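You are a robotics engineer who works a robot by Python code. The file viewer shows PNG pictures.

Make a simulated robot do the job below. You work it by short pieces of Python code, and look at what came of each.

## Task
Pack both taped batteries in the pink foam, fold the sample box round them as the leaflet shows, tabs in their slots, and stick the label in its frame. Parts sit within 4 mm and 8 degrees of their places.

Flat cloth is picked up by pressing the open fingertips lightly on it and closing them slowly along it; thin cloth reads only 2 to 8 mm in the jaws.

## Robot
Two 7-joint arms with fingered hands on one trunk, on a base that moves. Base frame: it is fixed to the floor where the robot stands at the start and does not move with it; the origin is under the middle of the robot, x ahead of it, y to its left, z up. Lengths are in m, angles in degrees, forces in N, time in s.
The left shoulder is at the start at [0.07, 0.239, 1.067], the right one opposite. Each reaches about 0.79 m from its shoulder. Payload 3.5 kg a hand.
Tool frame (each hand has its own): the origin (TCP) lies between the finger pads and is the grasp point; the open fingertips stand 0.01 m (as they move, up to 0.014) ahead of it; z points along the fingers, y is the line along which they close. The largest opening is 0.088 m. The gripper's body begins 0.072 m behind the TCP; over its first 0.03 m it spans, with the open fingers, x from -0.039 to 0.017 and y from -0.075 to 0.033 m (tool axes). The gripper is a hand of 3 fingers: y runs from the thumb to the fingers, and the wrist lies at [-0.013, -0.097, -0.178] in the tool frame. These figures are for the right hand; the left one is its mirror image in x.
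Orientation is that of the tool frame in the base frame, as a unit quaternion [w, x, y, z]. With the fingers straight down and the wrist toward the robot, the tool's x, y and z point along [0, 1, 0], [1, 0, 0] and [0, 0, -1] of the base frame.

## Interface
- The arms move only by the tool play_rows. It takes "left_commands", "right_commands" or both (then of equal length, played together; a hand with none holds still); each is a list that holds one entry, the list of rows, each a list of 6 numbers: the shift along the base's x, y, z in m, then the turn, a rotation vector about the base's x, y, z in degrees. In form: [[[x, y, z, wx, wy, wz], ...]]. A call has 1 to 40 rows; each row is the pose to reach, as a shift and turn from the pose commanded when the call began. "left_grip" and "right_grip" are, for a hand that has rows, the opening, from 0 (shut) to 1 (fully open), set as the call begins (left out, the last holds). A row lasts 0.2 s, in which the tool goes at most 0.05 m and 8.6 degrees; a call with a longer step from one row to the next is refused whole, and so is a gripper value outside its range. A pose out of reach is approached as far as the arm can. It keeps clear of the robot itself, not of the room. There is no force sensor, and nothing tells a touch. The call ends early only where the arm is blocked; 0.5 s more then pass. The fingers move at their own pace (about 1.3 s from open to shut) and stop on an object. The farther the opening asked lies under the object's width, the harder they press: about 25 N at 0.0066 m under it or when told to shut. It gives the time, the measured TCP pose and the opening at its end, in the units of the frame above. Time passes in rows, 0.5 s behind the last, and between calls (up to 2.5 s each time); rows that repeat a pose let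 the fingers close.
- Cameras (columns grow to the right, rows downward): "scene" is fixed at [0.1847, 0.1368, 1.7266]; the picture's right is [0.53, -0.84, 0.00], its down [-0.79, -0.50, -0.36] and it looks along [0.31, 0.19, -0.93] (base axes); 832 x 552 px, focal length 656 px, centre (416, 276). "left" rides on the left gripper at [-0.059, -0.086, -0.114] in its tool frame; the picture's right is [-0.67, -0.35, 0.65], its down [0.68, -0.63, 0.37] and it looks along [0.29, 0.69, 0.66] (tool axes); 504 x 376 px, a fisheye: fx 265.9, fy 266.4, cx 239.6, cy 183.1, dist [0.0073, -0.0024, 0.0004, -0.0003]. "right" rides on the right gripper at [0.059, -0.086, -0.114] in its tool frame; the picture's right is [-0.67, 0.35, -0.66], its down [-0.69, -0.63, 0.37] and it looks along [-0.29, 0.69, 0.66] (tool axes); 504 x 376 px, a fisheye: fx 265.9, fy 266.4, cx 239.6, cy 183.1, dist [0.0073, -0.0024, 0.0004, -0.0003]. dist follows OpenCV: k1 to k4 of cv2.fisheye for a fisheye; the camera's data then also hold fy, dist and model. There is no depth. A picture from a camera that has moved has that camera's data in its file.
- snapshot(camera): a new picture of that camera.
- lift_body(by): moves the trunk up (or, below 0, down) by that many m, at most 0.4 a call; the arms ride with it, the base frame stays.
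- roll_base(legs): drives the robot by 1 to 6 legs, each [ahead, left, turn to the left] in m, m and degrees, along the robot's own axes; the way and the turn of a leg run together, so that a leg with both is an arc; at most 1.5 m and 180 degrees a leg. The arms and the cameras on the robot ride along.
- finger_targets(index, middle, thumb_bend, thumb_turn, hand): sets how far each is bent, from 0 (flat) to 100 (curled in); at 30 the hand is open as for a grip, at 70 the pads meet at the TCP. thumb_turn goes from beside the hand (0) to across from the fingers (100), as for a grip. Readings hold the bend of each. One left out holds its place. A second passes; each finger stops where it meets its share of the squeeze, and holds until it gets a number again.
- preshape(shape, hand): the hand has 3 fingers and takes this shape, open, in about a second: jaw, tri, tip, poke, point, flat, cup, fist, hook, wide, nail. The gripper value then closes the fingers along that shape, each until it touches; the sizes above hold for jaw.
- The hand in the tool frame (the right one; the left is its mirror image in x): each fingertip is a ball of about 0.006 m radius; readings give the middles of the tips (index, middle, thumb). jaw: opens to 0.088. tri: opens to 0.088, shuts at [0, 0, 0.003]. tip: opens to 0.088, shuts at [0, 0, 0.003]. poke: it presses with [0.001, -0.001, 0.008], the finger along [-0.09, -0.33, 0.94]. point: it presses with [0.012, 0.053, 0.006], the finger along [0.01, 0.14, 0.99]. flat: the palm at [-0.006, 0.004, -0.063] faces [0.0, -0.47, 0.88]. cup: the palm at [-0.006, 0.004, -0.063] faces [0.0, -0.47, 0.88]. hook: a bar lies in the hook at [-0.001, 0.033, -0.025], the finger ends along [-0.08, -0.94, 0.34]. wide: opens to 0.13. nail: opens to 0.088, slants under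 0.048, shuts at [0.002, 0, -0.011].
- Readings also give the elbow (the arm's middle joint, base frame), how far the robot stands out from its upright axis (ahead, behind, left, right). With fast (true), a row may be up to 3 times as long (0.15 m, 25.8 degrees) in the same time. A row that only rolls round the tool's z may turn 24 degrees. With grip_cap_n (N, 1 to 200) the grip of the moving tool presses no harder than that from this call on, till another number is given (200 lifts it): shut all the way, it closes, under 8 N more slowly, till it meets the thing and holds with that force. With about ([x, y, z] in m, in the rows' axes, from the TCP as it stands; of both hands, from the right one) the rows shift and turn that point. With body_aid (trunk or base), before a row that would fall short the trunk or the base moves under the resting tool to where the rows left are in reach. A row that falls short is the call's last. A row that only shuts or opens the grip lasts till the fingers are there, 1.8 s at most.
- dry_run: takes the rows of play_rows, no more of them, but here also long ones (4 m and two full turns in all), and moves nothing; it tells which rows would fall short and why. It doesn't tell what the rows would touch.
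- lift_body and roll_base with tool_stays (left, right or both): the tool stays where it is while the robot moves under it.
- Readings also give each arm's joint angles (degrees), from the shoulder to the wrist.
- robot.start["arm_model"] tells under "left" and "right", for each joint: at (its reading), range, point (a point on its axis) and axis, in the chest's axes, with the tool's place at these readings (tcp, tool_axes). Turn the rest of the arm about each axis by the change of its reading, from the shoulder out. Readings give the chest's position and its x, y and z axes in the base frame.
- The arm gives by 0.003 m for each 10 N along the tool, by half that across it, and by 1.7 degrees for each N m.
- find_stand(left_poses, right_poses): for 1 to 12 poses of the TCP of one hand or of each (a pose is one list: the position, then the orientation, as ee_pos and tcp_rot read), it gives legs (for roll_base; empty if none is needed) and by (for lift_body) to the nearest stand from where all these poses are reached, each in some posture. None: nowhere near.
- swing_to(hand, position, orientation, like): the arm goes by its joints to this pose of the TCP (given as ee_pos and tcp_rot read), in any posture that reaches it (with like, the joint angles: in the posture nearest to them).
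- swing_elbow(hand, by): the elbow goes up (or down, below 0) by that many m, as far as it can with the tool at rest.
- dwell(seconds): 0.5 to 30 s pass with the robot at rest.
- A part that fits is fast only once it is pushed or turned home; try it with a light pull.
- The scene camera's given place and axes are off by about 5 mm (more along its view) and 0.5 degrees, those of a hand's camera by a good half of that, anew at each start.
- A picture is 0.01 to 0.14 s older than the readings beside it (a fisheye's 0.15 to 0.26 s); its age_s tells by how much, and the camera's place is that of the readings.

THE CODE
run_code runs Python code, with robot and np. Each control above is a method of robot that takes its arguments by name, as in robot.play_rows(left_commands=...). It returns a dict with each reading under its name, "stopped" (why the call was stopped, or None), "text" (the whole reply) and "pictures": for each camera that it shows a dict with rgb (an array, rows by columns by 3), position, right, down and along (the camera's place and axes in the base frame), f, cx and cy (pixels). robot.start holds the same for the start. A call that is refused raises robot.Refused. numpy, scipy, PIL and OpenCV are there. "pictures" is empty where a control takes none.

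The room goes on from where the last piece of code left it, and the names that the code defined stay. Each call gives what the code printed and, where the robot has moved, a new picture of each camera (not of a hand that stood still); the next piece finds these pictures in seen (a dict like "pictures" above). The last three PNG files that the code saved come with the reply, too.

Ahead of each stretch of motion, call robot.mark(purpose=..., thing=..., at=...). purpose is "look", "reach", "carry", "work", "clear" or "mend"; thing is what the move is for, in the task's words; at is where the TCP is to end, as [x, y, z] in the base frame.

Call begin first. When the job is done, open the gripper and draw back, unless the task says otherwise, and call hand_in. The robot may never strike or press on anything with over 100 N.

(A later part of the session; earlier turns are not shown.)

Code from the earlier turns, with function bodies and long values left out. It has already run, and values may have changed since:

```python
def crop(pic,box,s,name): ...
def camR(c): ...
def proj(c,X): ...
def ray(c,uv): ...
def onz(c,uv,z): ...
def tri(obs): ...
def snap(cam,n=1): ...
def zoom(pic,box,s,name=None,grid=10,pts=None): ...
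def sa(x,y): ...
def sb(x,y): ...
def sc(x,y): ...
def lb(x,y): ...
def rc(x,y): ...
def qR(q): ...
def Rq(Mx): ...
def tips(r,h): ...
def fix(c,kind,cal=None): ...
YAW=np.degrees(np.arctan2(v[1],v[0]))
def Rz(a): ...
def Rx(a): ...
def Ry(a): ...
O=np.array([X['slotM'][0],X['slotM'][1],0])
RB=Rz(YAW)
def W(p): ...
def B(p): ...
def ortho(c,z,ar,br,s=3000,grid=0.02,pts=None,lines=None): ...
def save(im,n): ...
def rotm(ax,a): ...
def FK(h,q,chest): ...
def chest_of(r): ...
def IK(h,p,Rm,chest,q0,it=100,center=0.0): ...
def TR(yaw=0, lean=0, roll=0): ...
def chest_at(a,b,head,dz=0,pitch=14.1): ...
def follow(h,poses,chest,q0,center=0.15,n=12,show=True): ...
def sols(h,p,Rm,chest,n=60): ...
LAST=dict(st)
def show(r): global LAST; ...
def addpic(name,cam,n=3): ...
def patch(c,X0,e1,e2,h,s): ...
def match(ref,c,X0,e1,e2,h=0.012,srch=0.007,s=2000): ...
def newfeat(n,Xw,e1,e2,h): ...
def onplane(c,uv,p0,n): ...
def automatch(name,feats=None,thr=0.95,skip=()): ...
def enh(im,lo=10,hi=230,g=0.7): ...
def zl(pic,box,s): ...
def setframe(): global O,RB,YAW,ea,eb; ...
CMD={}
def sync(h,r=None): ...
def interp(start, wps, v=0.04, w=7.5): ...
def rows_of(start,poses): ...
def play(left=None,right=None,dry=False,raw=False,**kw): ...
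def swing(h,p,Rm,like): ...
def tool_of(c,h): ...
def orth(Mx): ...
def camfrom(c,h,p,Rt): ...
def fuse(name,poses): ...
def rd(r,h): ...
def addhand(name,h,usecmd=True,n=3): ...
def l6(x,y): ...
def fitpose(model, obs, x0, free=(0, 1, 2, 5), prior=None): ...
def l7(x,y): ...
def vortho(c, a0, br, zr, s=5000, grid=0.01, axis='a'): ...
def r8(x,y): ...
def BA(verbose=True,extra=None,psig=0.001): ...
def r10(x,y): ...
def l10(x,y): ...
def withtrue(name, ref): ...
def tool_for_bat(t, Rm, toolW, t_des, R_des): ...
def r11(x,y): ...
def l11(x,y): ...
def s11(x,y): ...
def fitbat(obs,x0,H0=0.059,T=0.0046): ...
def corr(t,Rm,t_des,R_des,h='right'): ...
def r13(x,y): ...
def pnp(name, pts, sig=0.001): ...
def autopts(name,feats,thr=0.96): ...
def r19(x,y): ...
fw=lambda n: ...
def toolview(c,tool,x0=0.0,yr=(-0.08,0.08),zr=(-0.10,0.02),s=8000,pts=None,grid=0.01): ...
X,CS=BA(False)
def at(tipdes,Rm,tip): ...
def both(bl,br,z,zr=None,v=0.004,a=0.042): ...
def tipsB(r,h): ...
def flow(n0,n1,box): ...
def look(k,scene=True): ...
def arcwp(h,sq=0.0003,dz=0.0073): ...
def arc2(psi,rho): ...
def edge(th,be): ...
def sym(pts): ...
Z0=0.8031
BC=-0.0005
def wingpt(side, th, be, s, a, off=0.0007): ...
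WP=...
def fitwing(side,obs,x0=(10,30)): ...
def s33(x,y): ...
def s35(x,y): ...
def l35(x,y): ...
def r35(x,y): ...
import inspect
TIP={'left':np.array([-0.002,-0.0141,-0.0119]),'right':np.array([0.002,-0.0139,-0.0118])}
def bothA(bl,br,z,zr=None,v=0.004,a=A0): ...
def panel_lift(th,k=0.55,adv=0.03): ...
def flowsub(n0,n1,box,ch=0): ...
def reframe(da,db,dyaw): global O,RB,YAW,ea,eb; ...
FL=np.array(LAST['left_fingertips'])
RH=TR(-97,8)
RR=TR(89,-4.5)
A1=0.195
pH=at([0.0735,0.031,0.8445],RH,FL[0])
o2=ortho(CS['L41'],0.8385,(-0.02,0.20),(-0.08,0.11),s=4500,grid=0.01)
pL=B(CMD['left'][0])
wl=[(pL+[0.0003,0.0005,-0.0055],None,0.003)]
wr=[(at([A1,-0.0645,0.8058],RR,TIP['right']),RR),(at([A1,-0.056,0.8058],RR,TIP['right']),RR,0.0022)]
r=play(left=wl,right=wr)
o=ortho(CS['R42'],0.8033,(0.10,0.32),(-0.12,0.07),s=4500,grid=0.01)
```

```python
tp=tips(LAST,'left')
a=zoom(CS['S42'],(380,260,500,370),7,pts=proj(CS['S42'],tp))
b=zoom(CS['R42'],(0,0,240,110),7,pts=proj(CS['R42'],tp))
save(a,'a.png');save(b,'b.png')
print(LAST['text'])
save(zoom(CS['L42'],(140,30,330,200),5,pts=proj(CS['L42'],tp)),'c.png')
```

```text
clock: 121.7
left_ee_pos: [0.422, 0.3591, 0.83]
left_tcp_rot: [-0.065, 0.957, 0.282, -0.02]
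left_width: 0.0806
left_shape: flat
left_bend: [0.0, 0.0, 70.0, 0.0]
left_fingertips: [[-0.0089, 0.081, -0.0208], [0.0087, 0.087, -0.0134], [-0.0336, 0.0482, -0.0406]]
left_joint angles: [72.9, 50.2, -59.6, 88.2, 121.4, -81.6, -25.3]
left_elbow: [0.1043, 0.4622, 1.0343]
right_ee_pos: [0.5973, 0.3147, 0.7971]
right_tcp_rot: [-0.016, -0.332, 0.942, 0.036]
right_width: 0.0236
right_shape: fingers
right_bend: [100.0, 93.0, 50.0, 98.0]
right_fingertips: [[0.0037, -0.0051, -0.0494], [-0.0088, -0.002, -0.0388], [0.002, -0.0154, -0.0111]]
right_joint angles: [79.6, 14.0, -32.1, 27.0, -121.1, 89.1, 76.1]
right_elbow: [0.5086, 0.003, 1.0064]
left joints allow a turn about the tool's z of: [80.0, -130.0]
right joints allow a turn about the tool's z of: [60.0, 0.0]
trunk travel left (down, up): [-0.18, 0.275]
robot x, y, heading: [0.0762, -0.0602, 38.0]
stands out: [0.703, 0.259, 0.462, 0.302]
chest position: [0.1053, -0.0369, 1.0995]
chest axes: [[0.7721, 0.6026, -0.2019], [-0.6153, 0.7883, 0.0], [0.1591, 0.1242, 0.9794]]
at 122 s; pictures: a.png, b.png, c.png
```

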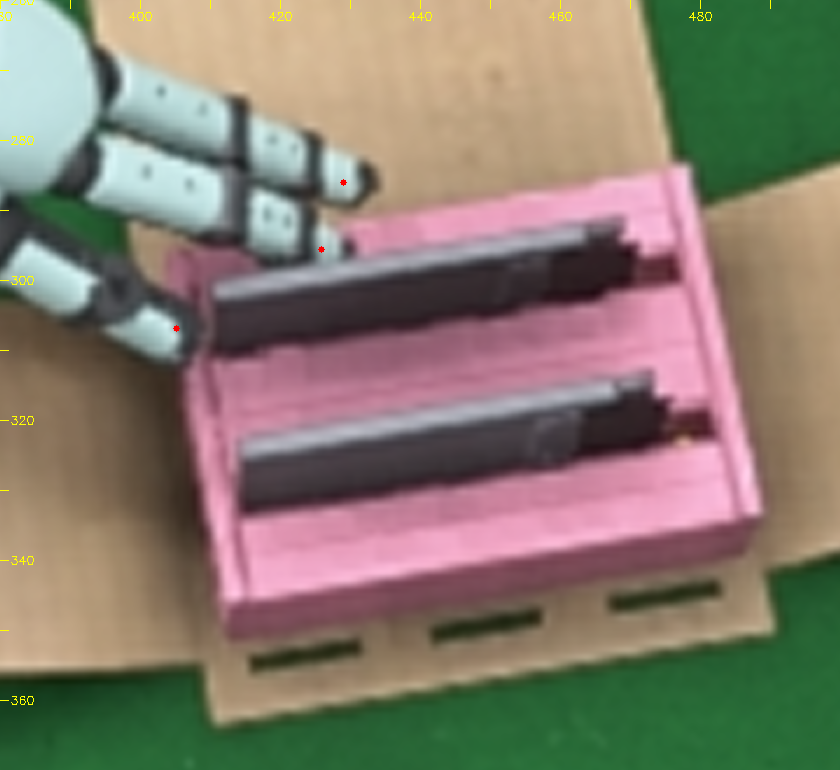

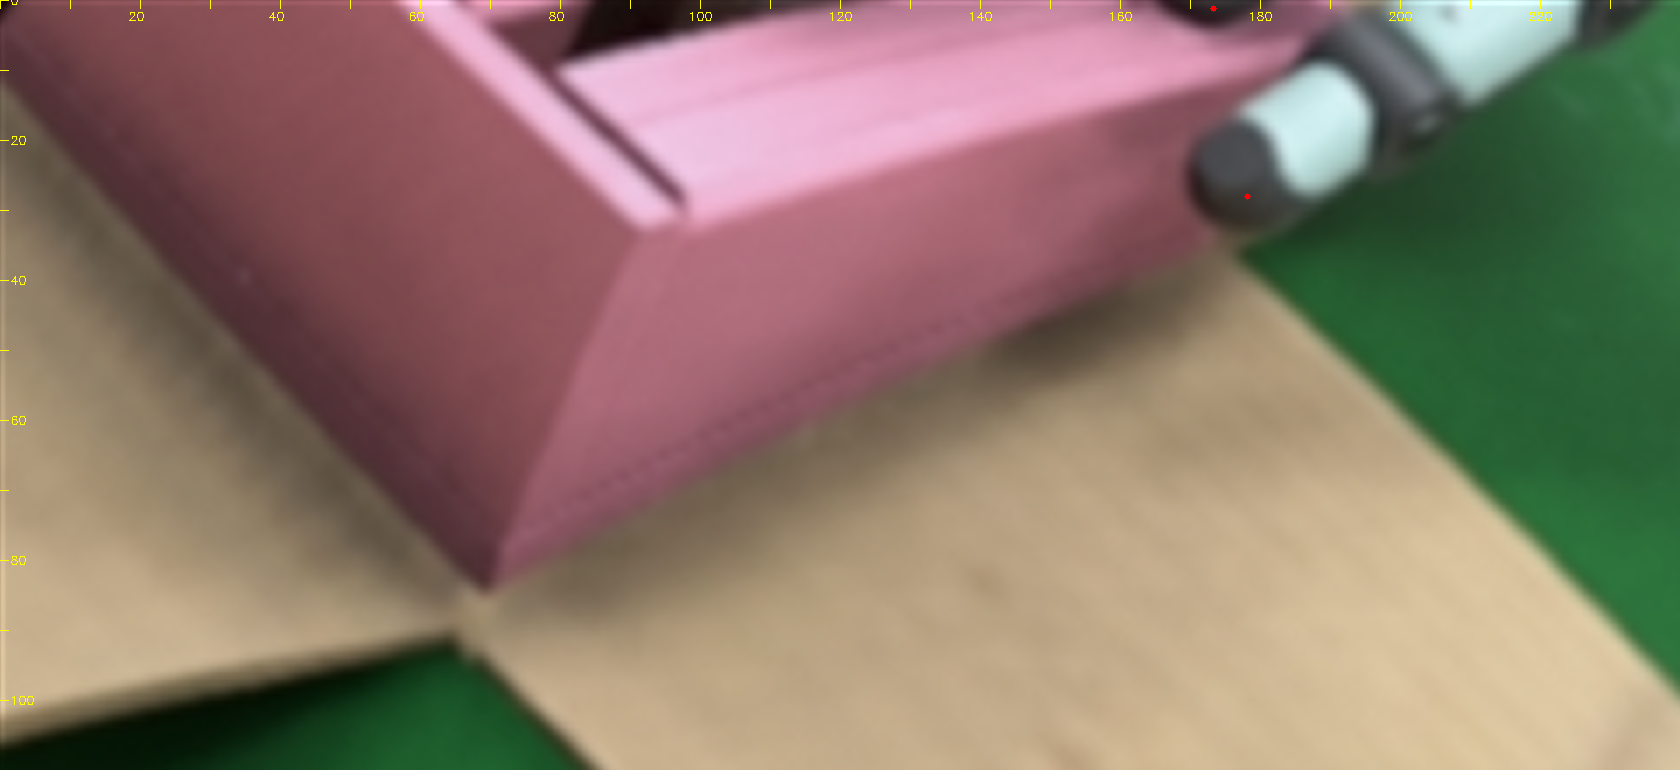

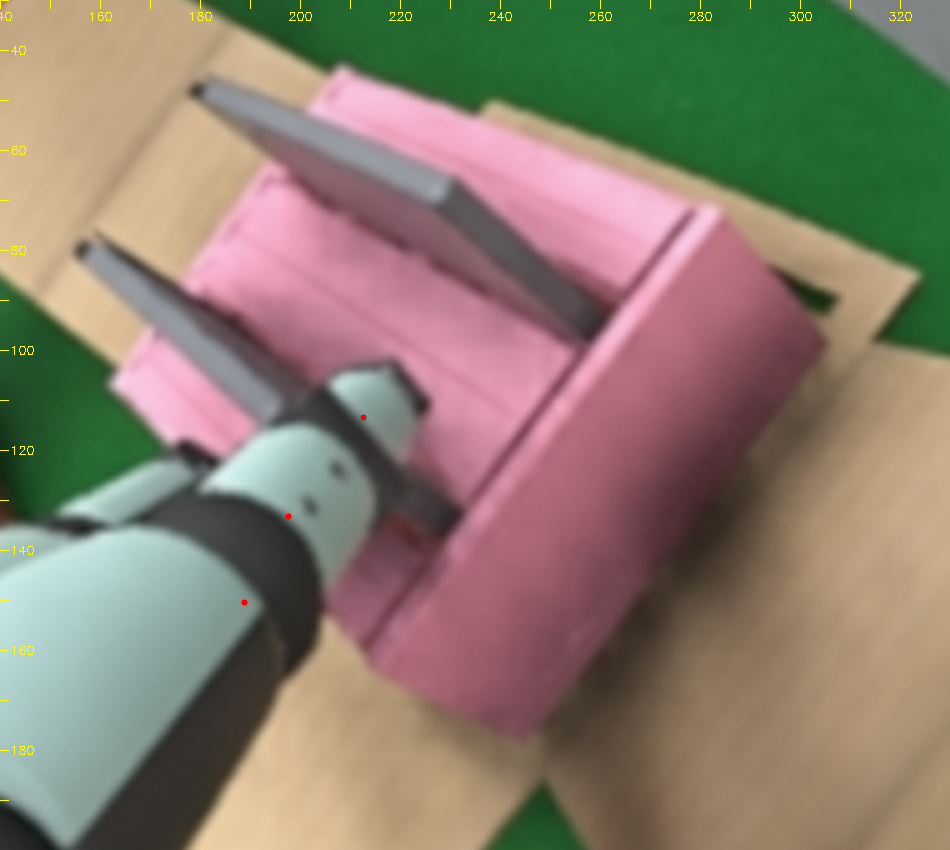

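```python
def track(n0,n1,boxes,z=0.8038):
    P0=[];P1=[]
    for bx in boxes:
        f=flowsub(n0,n1,bx);c=np.array([(bx[0]+bx[2])/2,(bx[1]+bx[3])/2])
        P0.append(B(onz(CS[n0],c,z))[:2]);P1.append(B(onz(CS[n0],c+np.array(f[:2]),z))[:2])
    P0,P1=np.array(P0),np.array(P1);d0=P0[0]-P0[1];d1=P1[0]-P1[1];dy=np.arctan2(d1[1],d1[0])-np.arctan2(d0[1],d0[0])
    Rm=np.array([[np.cos(dy),-np.sin(dy)],[np.sin(dy),np.cos(dy)]]);t=P1.mean(0)-Rm@P0.mean(0);return t,np.degrees(dy)
t,dy=track('S41','S42',[(383,155,465,176),(404,346,495,366)]);print(t,dy)
reframe(t[0],t[1],dy)
tip0=B(CMD['right'][0])+RB.T@CMD['right'][1]@TIP['right'];print('cmd tip',tip0,'meas',tipsB(LAST,'right')[2])
RR=TR(88,-4.5)
def lift1(th,adv=0.035,b0=None):
    t1=np.radians(th);t2=t1*1.25;s=tip0[0]-0.158
    a=0.084+0.074*np.cos(t1)+s*np.cos(t2)-0.003*np.sin(t2);z=0.803+0.074*np.sin(t1)+s*np.sin(t2)+0.003*np.cos(t2)
    Rm=RB@Ry(-th)@RB.T@RR
    return (at([a,tip0[1]+0.0015+adv*0.12*t1,z],Rm,TIP['right']),Rm)
play(right=[lift1(t) for t in np.arange(0,42.1,3)],dry=True)
pL=B(CMD['left'][0]);pR=B(CMD['right'][0])
wl=[(pL+[0,0,-0.0045],None,0.0025)]
wr=[(pR,None),(pR,None),(pR,None)]+[lift1(t) for t in(0,1,2.5,4.5,7,9.5,12)]
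r=play(left=wl,right=wr)
for h in('left','right'): print(h,r[h+'_bend'],r[h+'_fingertips'],np.round(tipsB(r,h),4))
look(43)
print(flowsub('S42','S43',(404,346,495,366)))
save(vortho(CS['R43'],-0.0593,(0.04,0.32),(0.79,0.90),s=5000,grid=0.01,axis='b'),'a.png')
```

```text
[ 0.    -0.001] 2.01294160278798
cmd tip [ 0.1929 -0.0618  0.8058] meas [ 0.1951 -0.0631  0.807 ]
15 rows every row is in reach
right fingertips at the last pose, as now bent (base frame): [[0.55, 0.267, 0.909], [0.56, 0.279, 0.909], [0.576, 0.279, 0.881]]
t 124.2 stopped None
left [0.0972 0.1039 0.8265] y [-0.156 -0.979 -0.13 ] z [ 0.017  0.129 -0.992] w 0.0806 q [72.3, 50.0, -59.4, 87.9, 121.1, -81.1, -26.0]
right [ 0.196  -0.0435  0.8211] y [0.019 0.996 0.089] z [ 0.206  0.083 -0.975] w 0.0237 q [69.2, 21.3, -31.7, 56.8, -125.9, 82.5, 88.3]
   left meas-cmd mm [1.  1.  1.7] deg [-0.5   0.28 -0.04]
   right meas-cmd mm [ 2.1  0.1 -0.3] deg [ 0.26  0.22 -0.05]
left [0.0, 0.0, 70.0, 0.0] [[-0.0094, 0.0817, -0.0254], [0.009, 0.0867, -0.014], [-0.0336, 0.0482, -0.0406]] [[0.0747 0.0221 0.8411]
 [0.0922 0.0158 0.8291]
 [0.0557 0.0567 0.8606]]
right [100.0, 93.0, 50.0, 99.0] [[0.0037, -0.0051, -0.0494], [-0.0088, -0.002, -0.0388], [0.0014, -0.0153, -0.0107]] [[ 0.1821 -0.0525  0.8681]
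 [ 0.1966 -0.049   0.8605]
 [ 0.1921 -0.0596  0.8299]]
L43 tool [0.0968 0.103  0.8263] dev mm [[0.3, -0.7, 1.2], [0.4, 0.9, 0.2], [-0.6, -0.1, -1.4]] [[-0.21, -0.03, 0.04], [-0.14, 0.15, -0.04], [0.36, -0.13, -0.0]]
R43 tool [ 0.1948 -0.0435  0.8219] dev mm [[-0.4, 0.2, 1.2], [1.2, -0.0, -0.8], [-0.8, -0.1, -0.5]] [[0.1, 0.04, -0.03], [0.08, 0.09, -0.01], [-0.18, -0.13, 0.04]]
(np.float32(0.6279297), np.float32(-0.16625977), 0.9860476011226355)
at 124 s; pictures: scene, right, left, a.png
```

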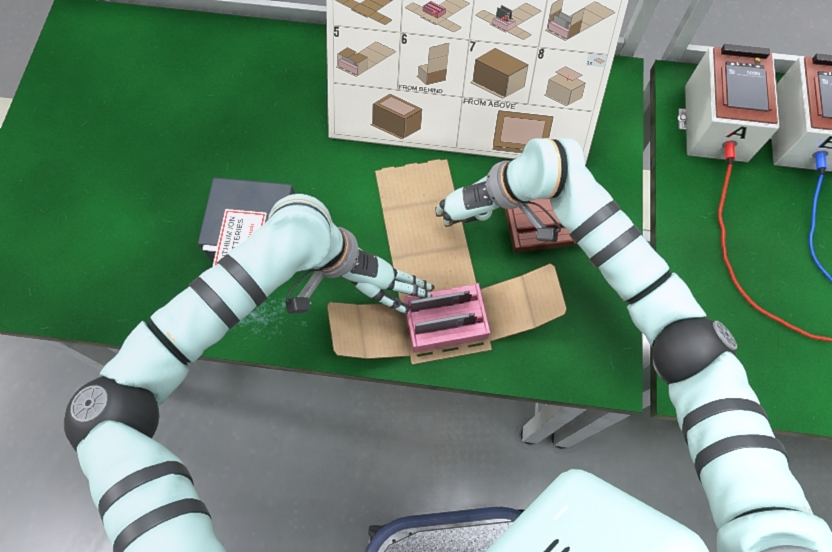

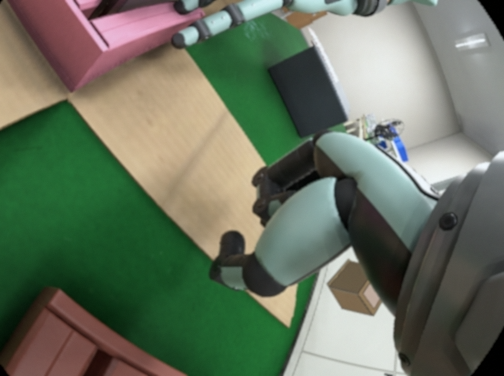

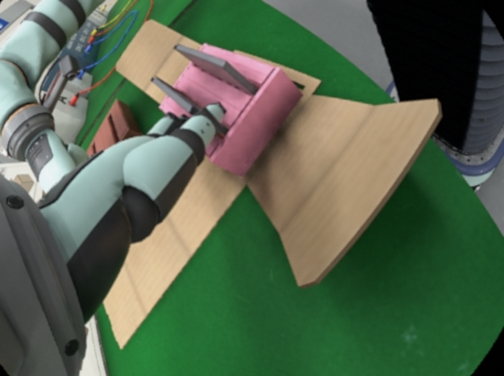

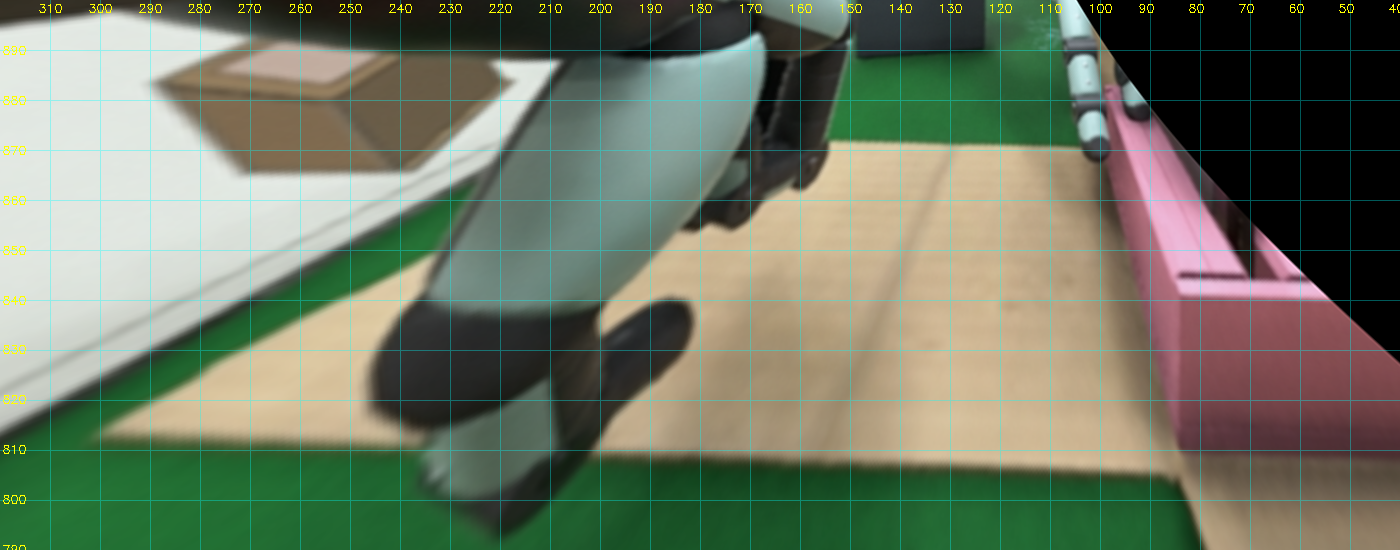

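```python
t,dy=track('S42','S43',[(376,155,455,178),(404,346,495,366)]);print(t,dy)
reframe(t[0],t[1],dy);print(O,YAW)
o1=ortho(CS['S43'],0.8038,(-0.03,0.36),(-0.19,0.19),s=2600,grid=0.02)
save(o1,'a.png')
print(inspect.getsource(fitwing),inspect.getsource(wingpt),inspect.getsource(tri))
tl=(np.array(LAST['left_ee_pos']),qR(LAST['left_tcp_rot']))
save(toolview(CS['R43'],tl,x0=0.009,yr=(-0.03,0.11),zr=(-0.10,0.01),s=7000,pts=LAST['left_fingertips'][1:2]),'b.png')
save(zoom(CS['L43'],(230,70,460,300),4),'c.png')
```

```text
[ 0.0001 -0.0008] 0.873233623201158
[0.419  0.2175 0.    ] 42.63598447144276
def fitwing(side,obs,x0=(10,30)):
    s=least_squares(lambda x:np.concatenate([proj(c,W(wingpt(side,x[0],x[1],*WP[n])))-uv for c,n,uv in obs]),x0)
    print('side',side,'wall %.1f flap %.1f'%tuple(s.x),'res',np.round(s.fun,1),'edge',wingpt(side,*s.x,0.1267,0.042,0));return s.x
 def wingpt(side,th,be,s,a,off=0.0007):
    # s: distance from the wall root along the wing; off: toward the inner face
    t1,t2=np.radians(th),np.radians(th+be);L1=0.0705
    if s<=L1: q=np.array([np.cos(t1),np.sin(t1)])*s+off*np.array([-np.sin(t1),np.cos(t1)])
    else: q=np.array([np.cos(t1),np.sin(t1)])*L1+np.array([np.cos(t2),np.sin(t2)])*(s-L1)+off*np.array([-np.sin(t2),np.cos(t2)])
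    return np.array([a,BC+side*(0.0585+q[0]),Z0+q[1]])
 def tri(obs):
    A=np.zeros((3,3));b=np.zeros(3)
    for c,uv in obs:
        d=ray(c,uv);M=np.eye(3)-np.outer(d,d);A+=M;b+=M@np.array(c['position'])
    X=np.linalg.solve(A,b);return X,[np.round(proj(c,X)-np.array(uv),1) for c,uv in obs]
at 124 s; pictures: a.png, b.png, c.png
```

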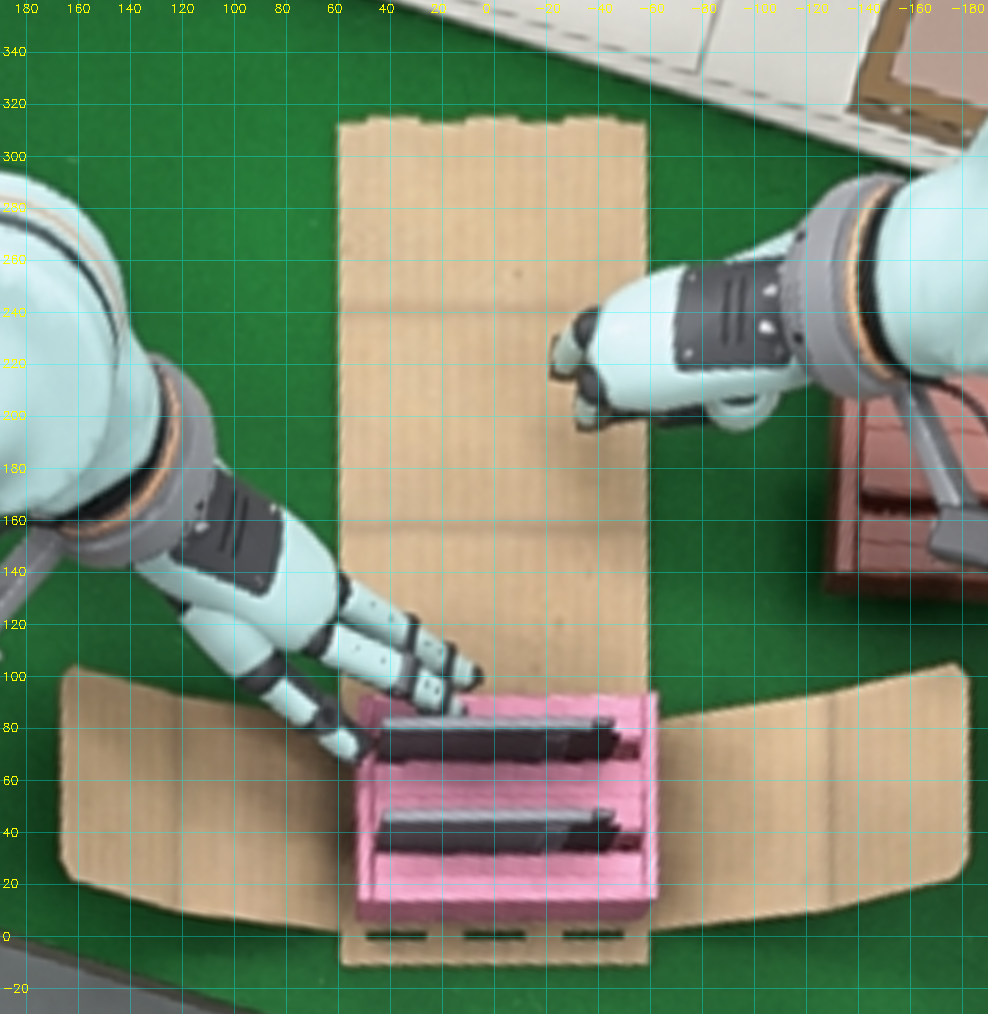

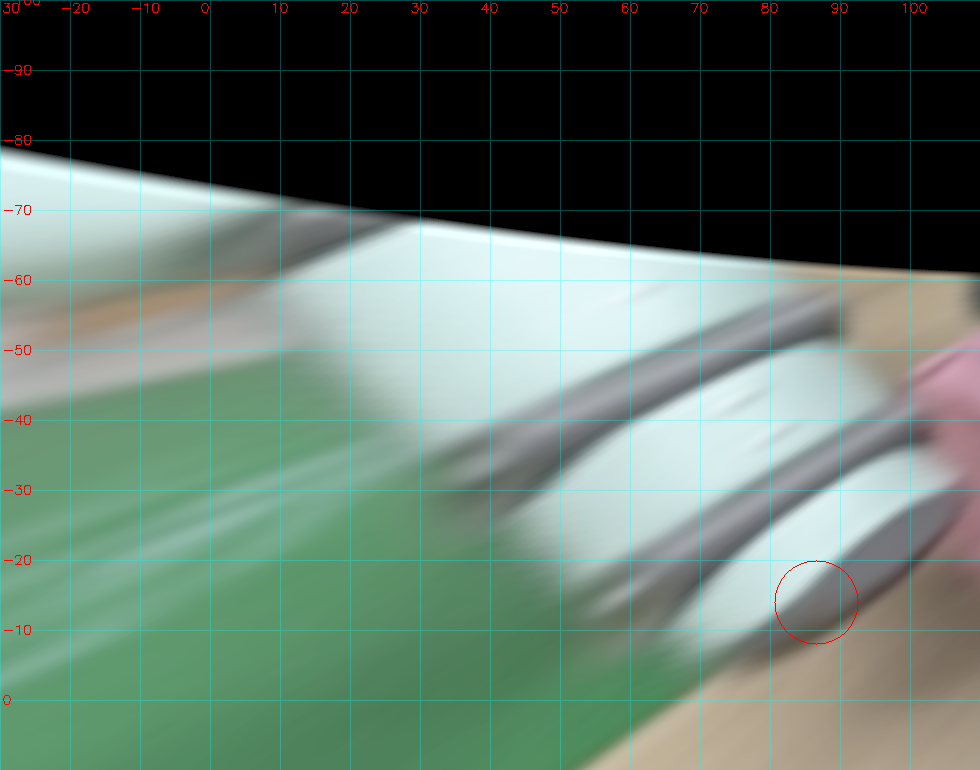

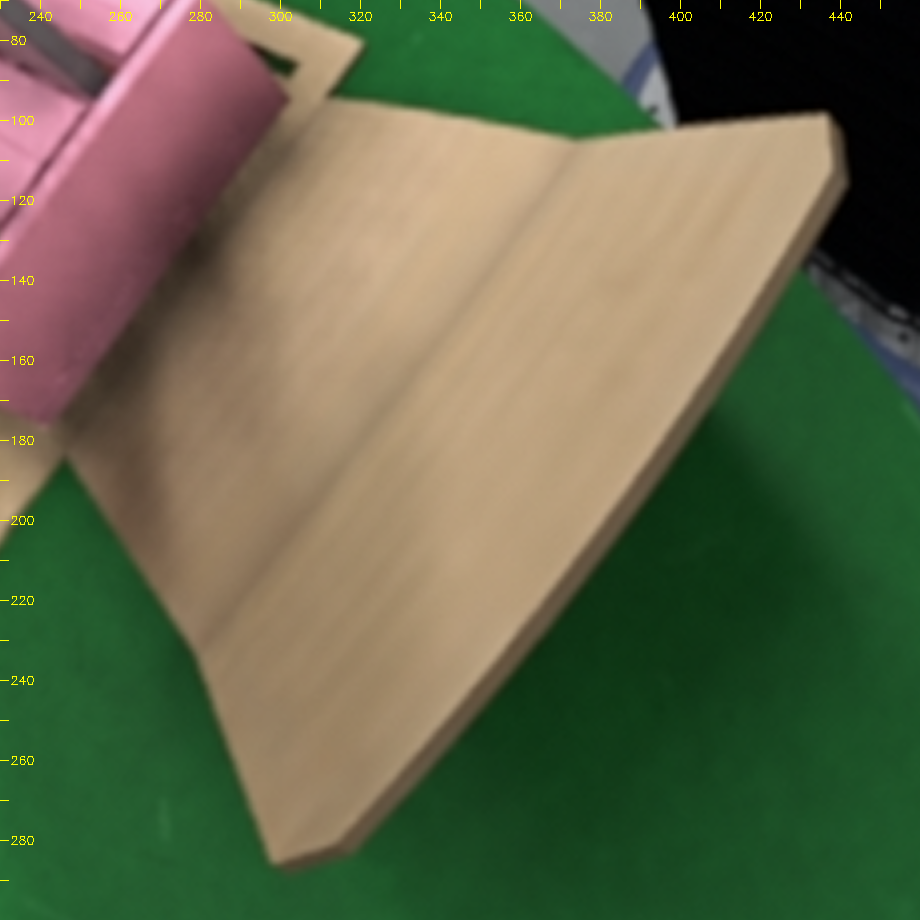

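```python
FI={'left':np.array([-0.0089,0.081,-0.0208]),'right':np.array([0.0089,0.081,-0.0208])}
FM={'left':np.array([0.0087,0.087,-0.0134]),'right':np.array([-0.0087,0.087,-0.0134])}
nrm=np.array([0,0.54,-0.84]) # dorsal direction of the flat fingers
BI={h:FI[h]+0.0025*nrm for h in FI}; BM={h:FM[h]+0.0025*nrm for h in FM}
RW=TR(-90,-10)
pL=B(CMD['left'][0])
wl=[(pL+[0.002,0.006,0.02],None,0.02),(at([0.066,0.07,0.897],TR(-95,3),BI['left']),TR(-95,3),0.035),(at([0.045,0.165,0.897],TR(-92,-3),BI['left']),TR(-92,-3),0.045),(at([0.036,0.188,0.868],RW,BI['left']),RW,0.035),(at([0.034,0.165,0.838],RW,BI['left']),RW,0.035),(at([0.034,0.121,0.8225],RW,BI['left']),RW,0.025)]
play(left=wl,dry=True)
HK=np.array([0,0.022,-0.010])
for yw,ln,a in((80,12,0.18),(80,12,0.17),(75,12,0.175),(85,8,0.175)):
    Rk=TR(yw,ln)
    print(yw,ln,a);play(right=[(at([a,0.05,0.86],Rk,HK),Rk),(at([a,0.07,0.81],Rk,HK),Rk),(at([a,0.04,0.81],Rk,HK),Rk)],dry=True)
```

```text
13 rows every row is in reach
left fingertips at the last pose, as now bent (base frame): [[0.36, 0.33, 0.824], [0.379, 0.337, 0.815], [0.318, 0.34, 0.833]]
80 12 0.18
6 rows every row is in reach
right fingertips at the last pose, as now bent (base frame): [[0.532, 0.35, 0.853], [0.542, 0.357, 0.842], [0.543, 0.337, 0.818]]
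80 12 0.17
6 rows every row is in reach
right fingertips at the last pose, as now bent (base frame): [[0.525, 0.344, 0.853], [0.535, 0.35, 0.842], [0.536, 0.33, 0.818]]
75 12 0.175
7 rows every row is in reach
right fingertips at the last pose, as now bent (base frame): [[0.527, 0.346, 0.853], [0.537, 0.352, 0.842], [0.537, 0.332, 0.818]]
85 8 0.175
6 rows every row is in reach
right fingertips at the last pose, as now bent (base frame): [[0.532, 0.345, 0.851], [0.541, 0.353, 0.841], [0.542, 0.335, 0.815]]
at 124 s; pictures: scene
```

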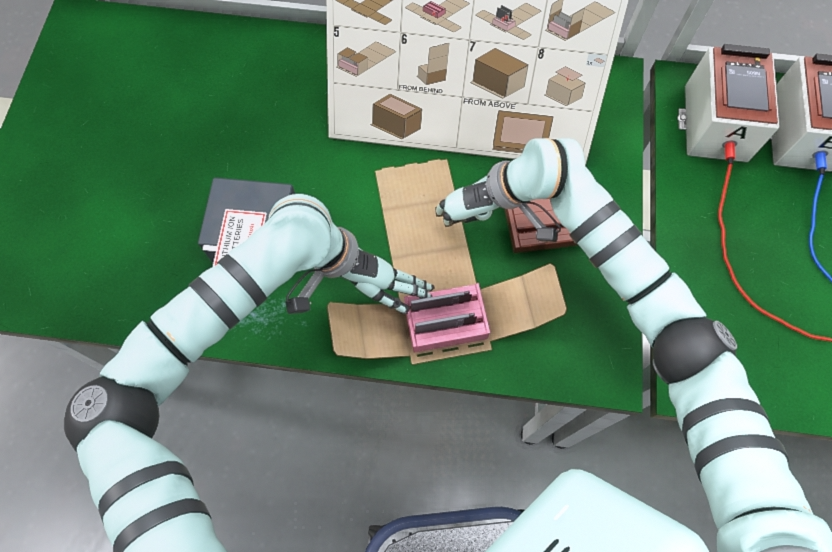

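```python
wl=[(pL+[0.002,0.006,0.02],None,0.02),(at([0.066,0.07,0.897],TR(-95,3),BI['left']),TR(-95,3),0.035),(at([0.045,0.178,0.899],TR(-92,-3),BI['left']),TR(-92,-3),0.045),(at([0.036,0.196,0.868],RW,BI['left']),RW,0.035),(at([0.034,0.168,0.838],RW,BI['left']),RW,0.035),(at([0.034,0.123,0.8225],RW,BI['left']),RW,0.025)]
RK=TR(84,12);AK=0.178
pR=B(CMD['right'][0])
wr=[(pR+[0,0,0.015],None),(at([AK,0.065,0.85],RK,HK),RK,0.012)]
robot.mark(purpose='mend',thing='long panel of the sample box: tilt the box by its left wing and hook the panel',at=W(wr[-1][0]).tolist())
r=play(left=wl,right=wr)
r=robot.preshape(shape='hook',hand='right');show(r)
for h in('left','right'): print(h,r[h+'_bend'],r[h+'_fingertips'],np.round(tipsB(r,h),4))
```

```text
t 127.4 stopped None
left [0.0422 0.2025 0.786 ] y [-0.    -0.985  0.175] z [-0.    -0.175 -0.985] w 0.0 q [45.4, 69.3, -47.8, 100.7, 131.0, -60.2, -49.9]
right [0.1795 0.0425 0.8427] y [ 0.103  0.974 -0.204] z [-0.026 -0.202 -0.979] w 0.0234 q [90.9, 4.3, -43.1, 27.3, -131.6, 90.9, 98.0]
   left meas-cmd mm [-0.7  2.4  0.4] deg [-0.1  -0.   -0.02]
   right meas-cmd mm [ 3.9  1.  -2.1] deg [ 0.27  0.23 -0.12]
t 129.0 stopped None
left [0.0423 0.2026 0.786 ] y [-0.    -0.985  0.175] z [-0.    -0.175 -0.985] w 0.0 q [45.4, 69.4, -47.7, 100.7, 131.1, -60.2, -50.0]
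right [0.179  0.0424 0.8427] y [ 0.103  0.974 -0.204] z [-0.026 -0.202 -0.979] w 0.0399 q [90.7, 4.4, -43.1, 27.8, -131.6, 91.0, 98.2]
left [0.0, 0.0, 70.0, 0.0] [[-0.0098, 0.0812, -0.0211], [0.009, 0.0867, -0.014], [-0.0336, 0.0482, -0.0406]] [[0.0325 0.1264 0.821 ]
 [0.0513 0.1197 0.815 ]
 [0.0087 0.1623 0.8344]]
right [58.0, 52.0, 73.0, 15.0] [[0.0072, 0.0285, -0.0131], [-0.0089, 0.0313, -0.0079], [0.0418, 0.0409, -0.0359]] [[0.1752 0.0735 0.8497]
 [0.1913 0.0735 0.844 ]
 [0.1426 0.0939 0.8697]]
at 129 s; pictures: scene, right, left
```

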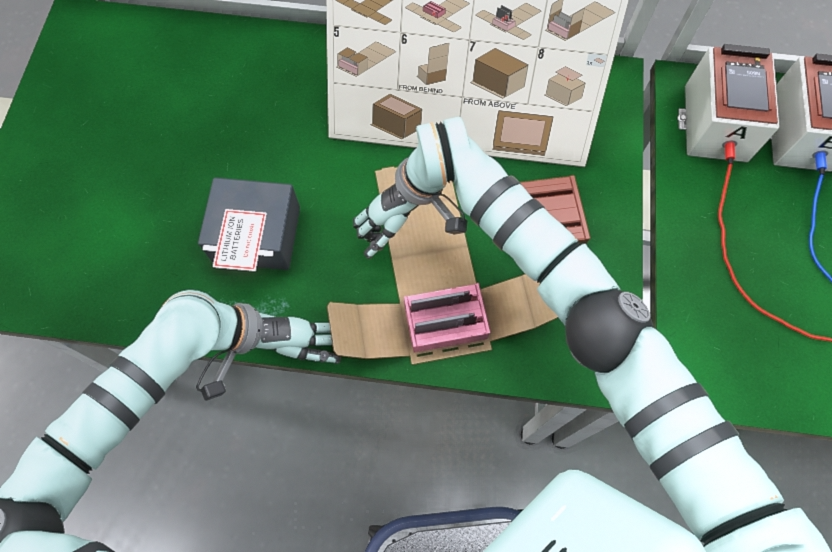

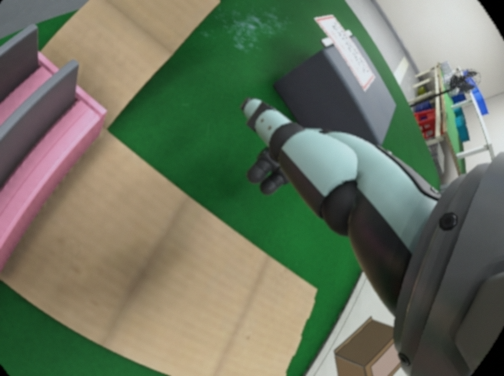

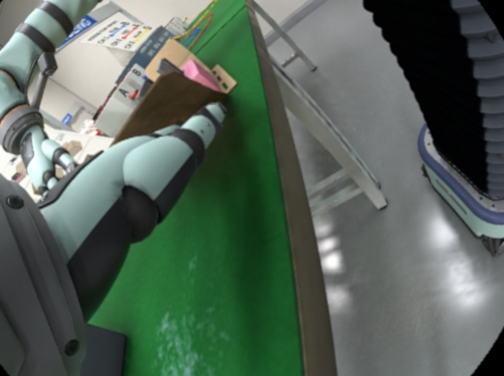

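```python
look(44)
HM=np.array([-0.0089,0.0313,-0.0079]);HI=np.array([0.0072,0.0285,-0.0131])
def winglift(rho,wall,s=0.060):
    r_,w_=np.radians(rho),np.radians(wall)
    b=-0.0593+0.1178*np.cos(r_)+s*np.cos(w_)+0.007*np.sin(w_);z=0.803+0.1178*np.sin(r_)+s*np.sin(w_)-0.007*np.cos(w_)
    return (at([0.034,b-0.001,z],RW,BI['left']),RW)
wl=[winglift(0,27),winglift(0,32),winglift(0,37),winglift(2.5,39.5),winglift(5,42),winglift(7.5,44.5),winglift(10,47)]
RK=RB@Ry(-4)@RB.T@TR(84,12)
wr=[(at([0.185,0.073,0.812],RK,HM),RK,0.006)]
robot.mark(purpose='work',thing='left wing (tilt the box so the long panel comes off the mat)',at=W(wl[-1][0]).tolist())
r=play(left=wl,right=wr)
for h in('left','right'): print(h,r[h+'_bend'],r[h+'_fingertips'],np.round(tipsB(r,h),4))
look(45)
save(vortho(CS['R45'],0.0575,(0.04,0.32),(0.79,0.90),s=5000,grid=0.01,axis='b'),'a.png')
save(zoom(CS['S45'],(310,150,580,380),4),'b.png')
```

```text
L44 tool [0.0429 0.202  0.7866] dev mm [[0.5, 1.3, 1.5], [-0.5, 0.6, -0.6], [0.0, -1.9, -0.9]] [[-0.06, -0.04, 0.05], [-0.02, 0.02, -0.03], [0.08, 0.02, -0.02]]
R44 tool [0.1778 0.0425 0.8438] dev mm [[1.0, 1.1, 0.1], [1.2, -0.1, -1.1], [-2.3, -1.0, 1.0]] [[0.11, -0.03, 0.02], [0.08, 0.13, -0.07], [-0.19, -0.1, 0.05]]
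t 131.6 stopped None
left [0.0435 0.1792 0.8269] y [-0.    -0.985  0.175] z [-0.    -0.175 -0.985] w 0.0 q [50.5, 70.4, -48.0, 105.1, 129.8, -60.7, -41.7]
right [0.1731 0.0417 0.8089] y [ 0.118  0.973 -0.2  ] z [ 0.044 -0.206 -0.978] w 0.0399 q [83.2, 6.9, -44.8, 39.4, -134.7, 85.4, 104.7]
   left meas-cmd mm [0.6 0.3 1.2] deg [-0.1  -0.   -0.02]
   right meas-cmd mm [ 0.2 -0.1 -1. ] deg [ 0.05  0.14 -0.13]
left [0.0, 0.0, 70.0, 0.0] [[-0.0101, 0.0815, -0.0195], [0.0095, 0.0901, -0.0208], [-0.0336, 0.0482, -0.0406]] [[0.0333 0.1024 0.8604]
 [0.0529 0.0941 0.8632]
 [0.0098 0.1389 0.8753]]
right [59.0, 52.0, 75.0, 14.0] [[0.0067, 0.0275, -0.0138], [-0.0096, 0.0307, -0.0083], [0.0423, 0.0412, -0.0354]] [[0.1691 0.072  0.8165]
 [0.1859 0.0723 0.8115]
 [0.1345 0.0936 0.8325]]
L45 tool [0.0436 0.1791 0.8267] dev mm [[0.8, 0.1, 0.7], [-0.1, 0.1, 0.2], [-0.7, -0.2, -1.0]] [[-0.05, -0.12, 0.05], [-0.02, 0.06, -0.03], [0.08, 0.06, -0.02]]
R45 tool [0.1737 0.0416 0.8095] dev mm [[1.3, -0.4, 0.1], [-0.5, 0.1, -0.6], [-0.8, 0.3, 0.4]] [[0.01, -0.06, -0.03], [0.02, 0.1, -0.05], [-0.03, -0.04, 0.08]]
at 132 s; pictures: scene, right, left, a.png, b.png
```

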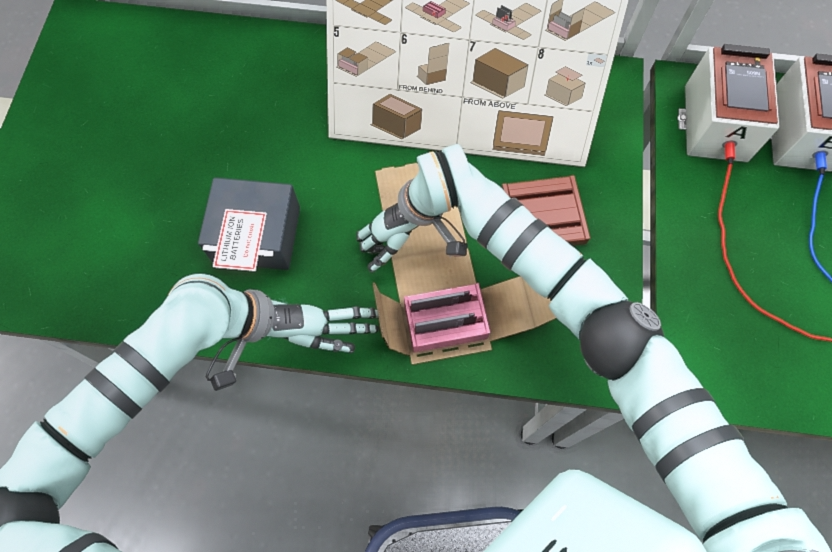

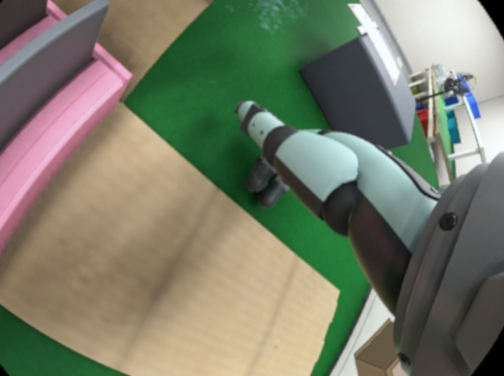

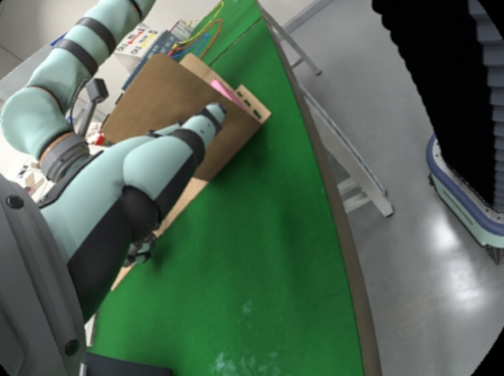

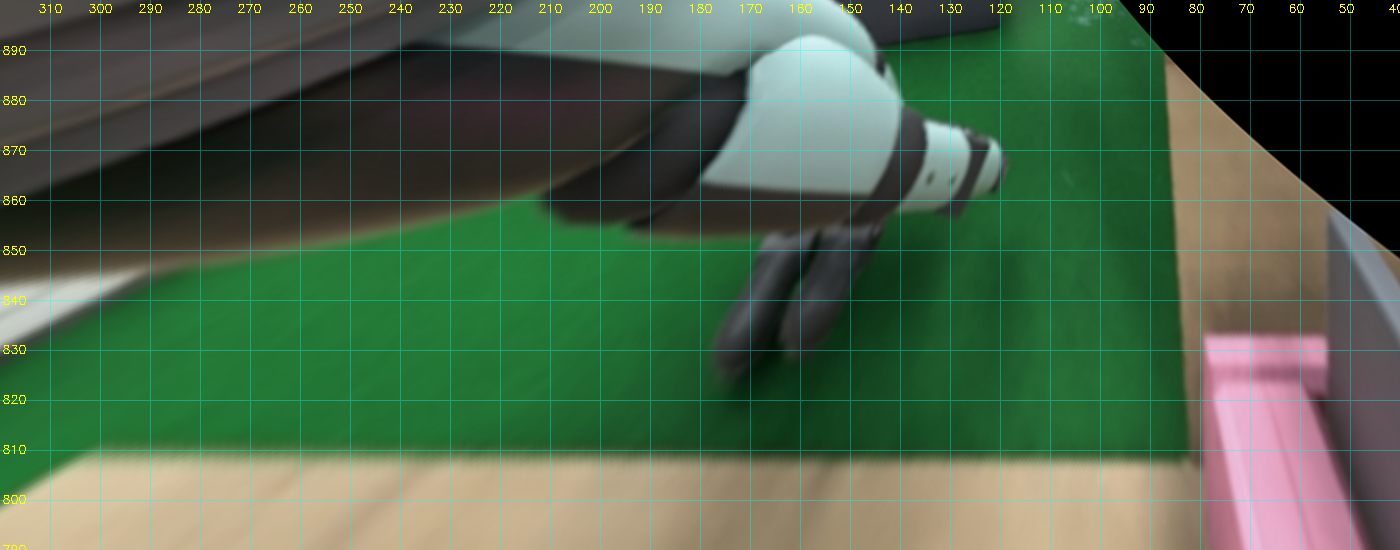

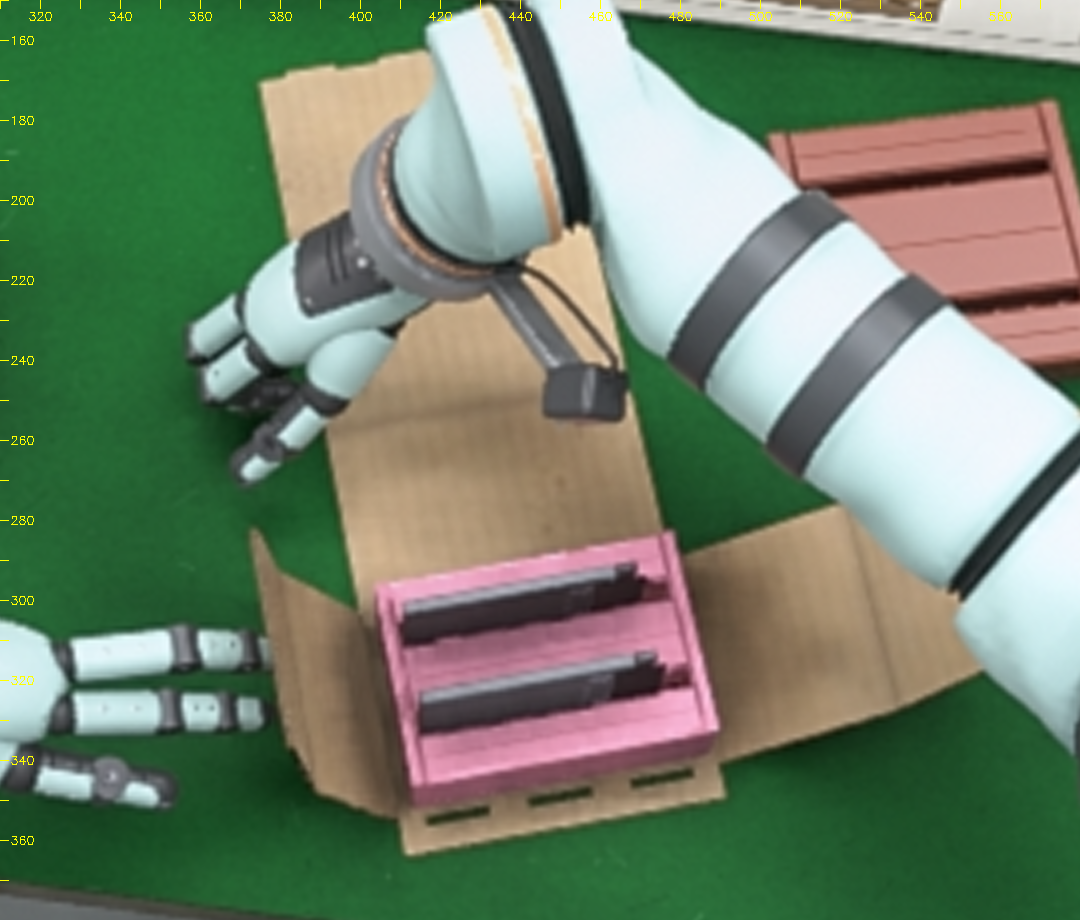

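```python
for nm,bx in dict(slots=(415,346,495,366),foam=(412,290,490,345),far=(372,162,410,200)).items(): print(nm,flowsub('S44','S45',bx))
print(WP,BC,Z0)
save(zoom(CS['L45'],(90,40,290,270),5),'a.png')
s=robot.snapshot(camera='left');print({k:v for k,v in s.items() if k not in('pictures','text')}.keys())
```

```text
slots (np.float32(-0.03186035), np.float32(-0.025787354), 0.9941295960756794)
foam (np.float32(-0.024597168), np.float32(0.020355225), 0.9820726135500256)
far (np.float32(1.1488953), np.float32(0.7854309), 0.7357849851158508)
{'cF': (0.0705, 0.0015), 'cB': (0.0705, 0.0822), 'e1F': (0.1215, 0.0036), 'e2F': (0.1267, 0.0094), 'e1B': (0.1215, 0.08), 'e2B': (0.1267, 0.0743)} -0.0005 0.8031
dict_keys(['stopped', 'taken'])
at 132 s; pictures: a.png
```

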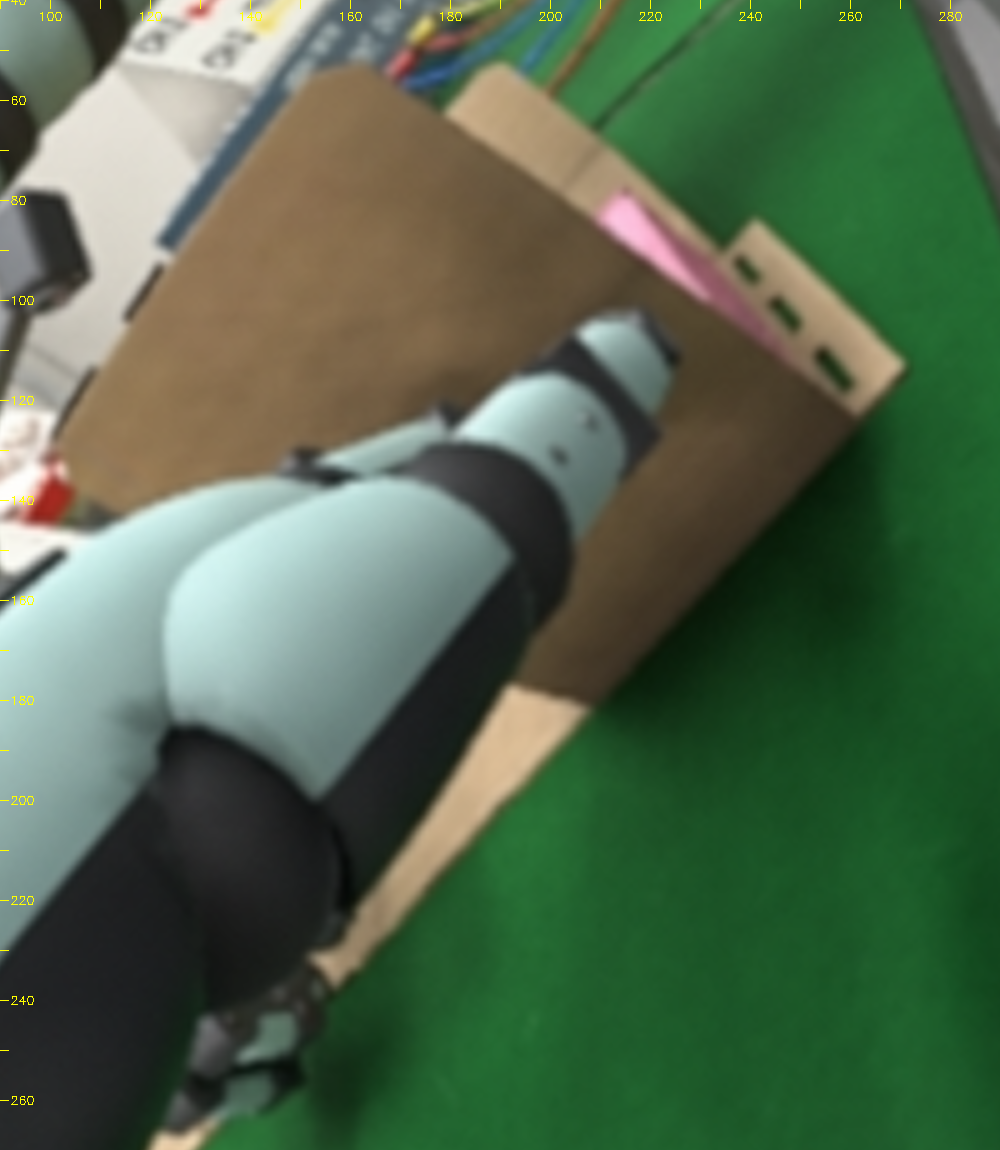

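```python
BC=0.0
RP=TR(-90,-44);AP=0.056
wl=[(at([0.036,0.135,0.853],RW,BI['left']),RW,0.018),(at([0.038,0.188,0.858],RW,BI['left']),RW,0.028),(at([0.04,0.188,0.905],TR(-90,-22),BI['left']),TR(-90,-22),0.04),(np.array([AP,0.181,0.896]),RP,0.04)]
play(left=wl,dry=True)
robot.mark(purpose='mend',thing='left flap (pinch it to tilt the box)',at=W(wl[-1][0]).tolist())
r=play(left=wl)
r=robot.preshape(shape='jaw',hand='left');show(r)
print(r['left_bend'],r['left_fingertips'],np.round(tipsB(r,'left'),4))
look(46)
save(zoom(CS['S46'],(300,260,460,380),7),'a.png')
```

```text
9 rows every row is in reach
left fingertips at the last pose, as now bent (base frame): [[0.36, 0.349, 0.967], [0.378, 0.358, 0.974], [0.317, 0.361, 0.958]]
t 133.9 stopped None
left [0.0548 0.1807 0.8969] y [ 0.002 -0.72   0.694] z [-0.001 -0.694 -0.72 ] w 0.0 q [31.0, 55.2, -15.1, 94.9, 156.0, -77.5, -54.8]
right [0.1732 0.0416 0.8092] y [ 0.118  0.973 -0.2  ] z [ 0.044 -0.206 -0.978] w 0.0399 q [83.3, 7.1, -44.8, 39.7, -134.8, 85.6, 104.8]
   left meas-cmd mm [-1.2 -0.3  0.9] deg [0.07 0.15 0.03]
t 134.8 stopped None
left [0.055  0.1809 0.8964] y [ 0.002 -0.72   0.694] z [-0.001 -0.694 -0.72 ] w 0.0827 q [31.0, 55.3, -15.1, 94.8, 156.0, -77.5, -54.9]
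right [0.1732 0.0416 0.809 ] y [ 0.118  0.973 -0.2  ] z [ 0.044 -0.206 -0.978] w 0.0399 q [83.3, 7.1, -44.8, 39.6, -134.7, 85.6, 104.7]
[30.0, 29.0, 33.0, 87.0] [[-0.0049, 0.0496, 0.0032], [0.0086, 0.0512, 0.0028], [-0.0111, -0.0428, 0.0034]] [[0.0502 0.143  0.9285]
 [0.0637 0.1421 0.9299]
 [0.0438 0.2094 0.8643]]
L46 tool [0.0563 0.181  0.8968] dev mm [[1.7, -0.0, 1.2], [-1.3, -0.0, -0.4], [-0.3, 0.0, -0.8]] [[-0.0, -0.01, -0.02], [0.04, 0.08, 0.03], [-0.03, -0.07, -0.01]]
R46 tool [0.1737 0.0415 0.8096] dev mm [[1.3, -0.4, 0.2], [-0.5, 0.1, -0.6], [-0.8, 0.3, 0.4]] [[0.02, -0.03, -0.01], [0.02, 0.09, -0.06], [-0.04, -0.06, 0.07]]
at 135 s; pictures: scene, left, a.png
```

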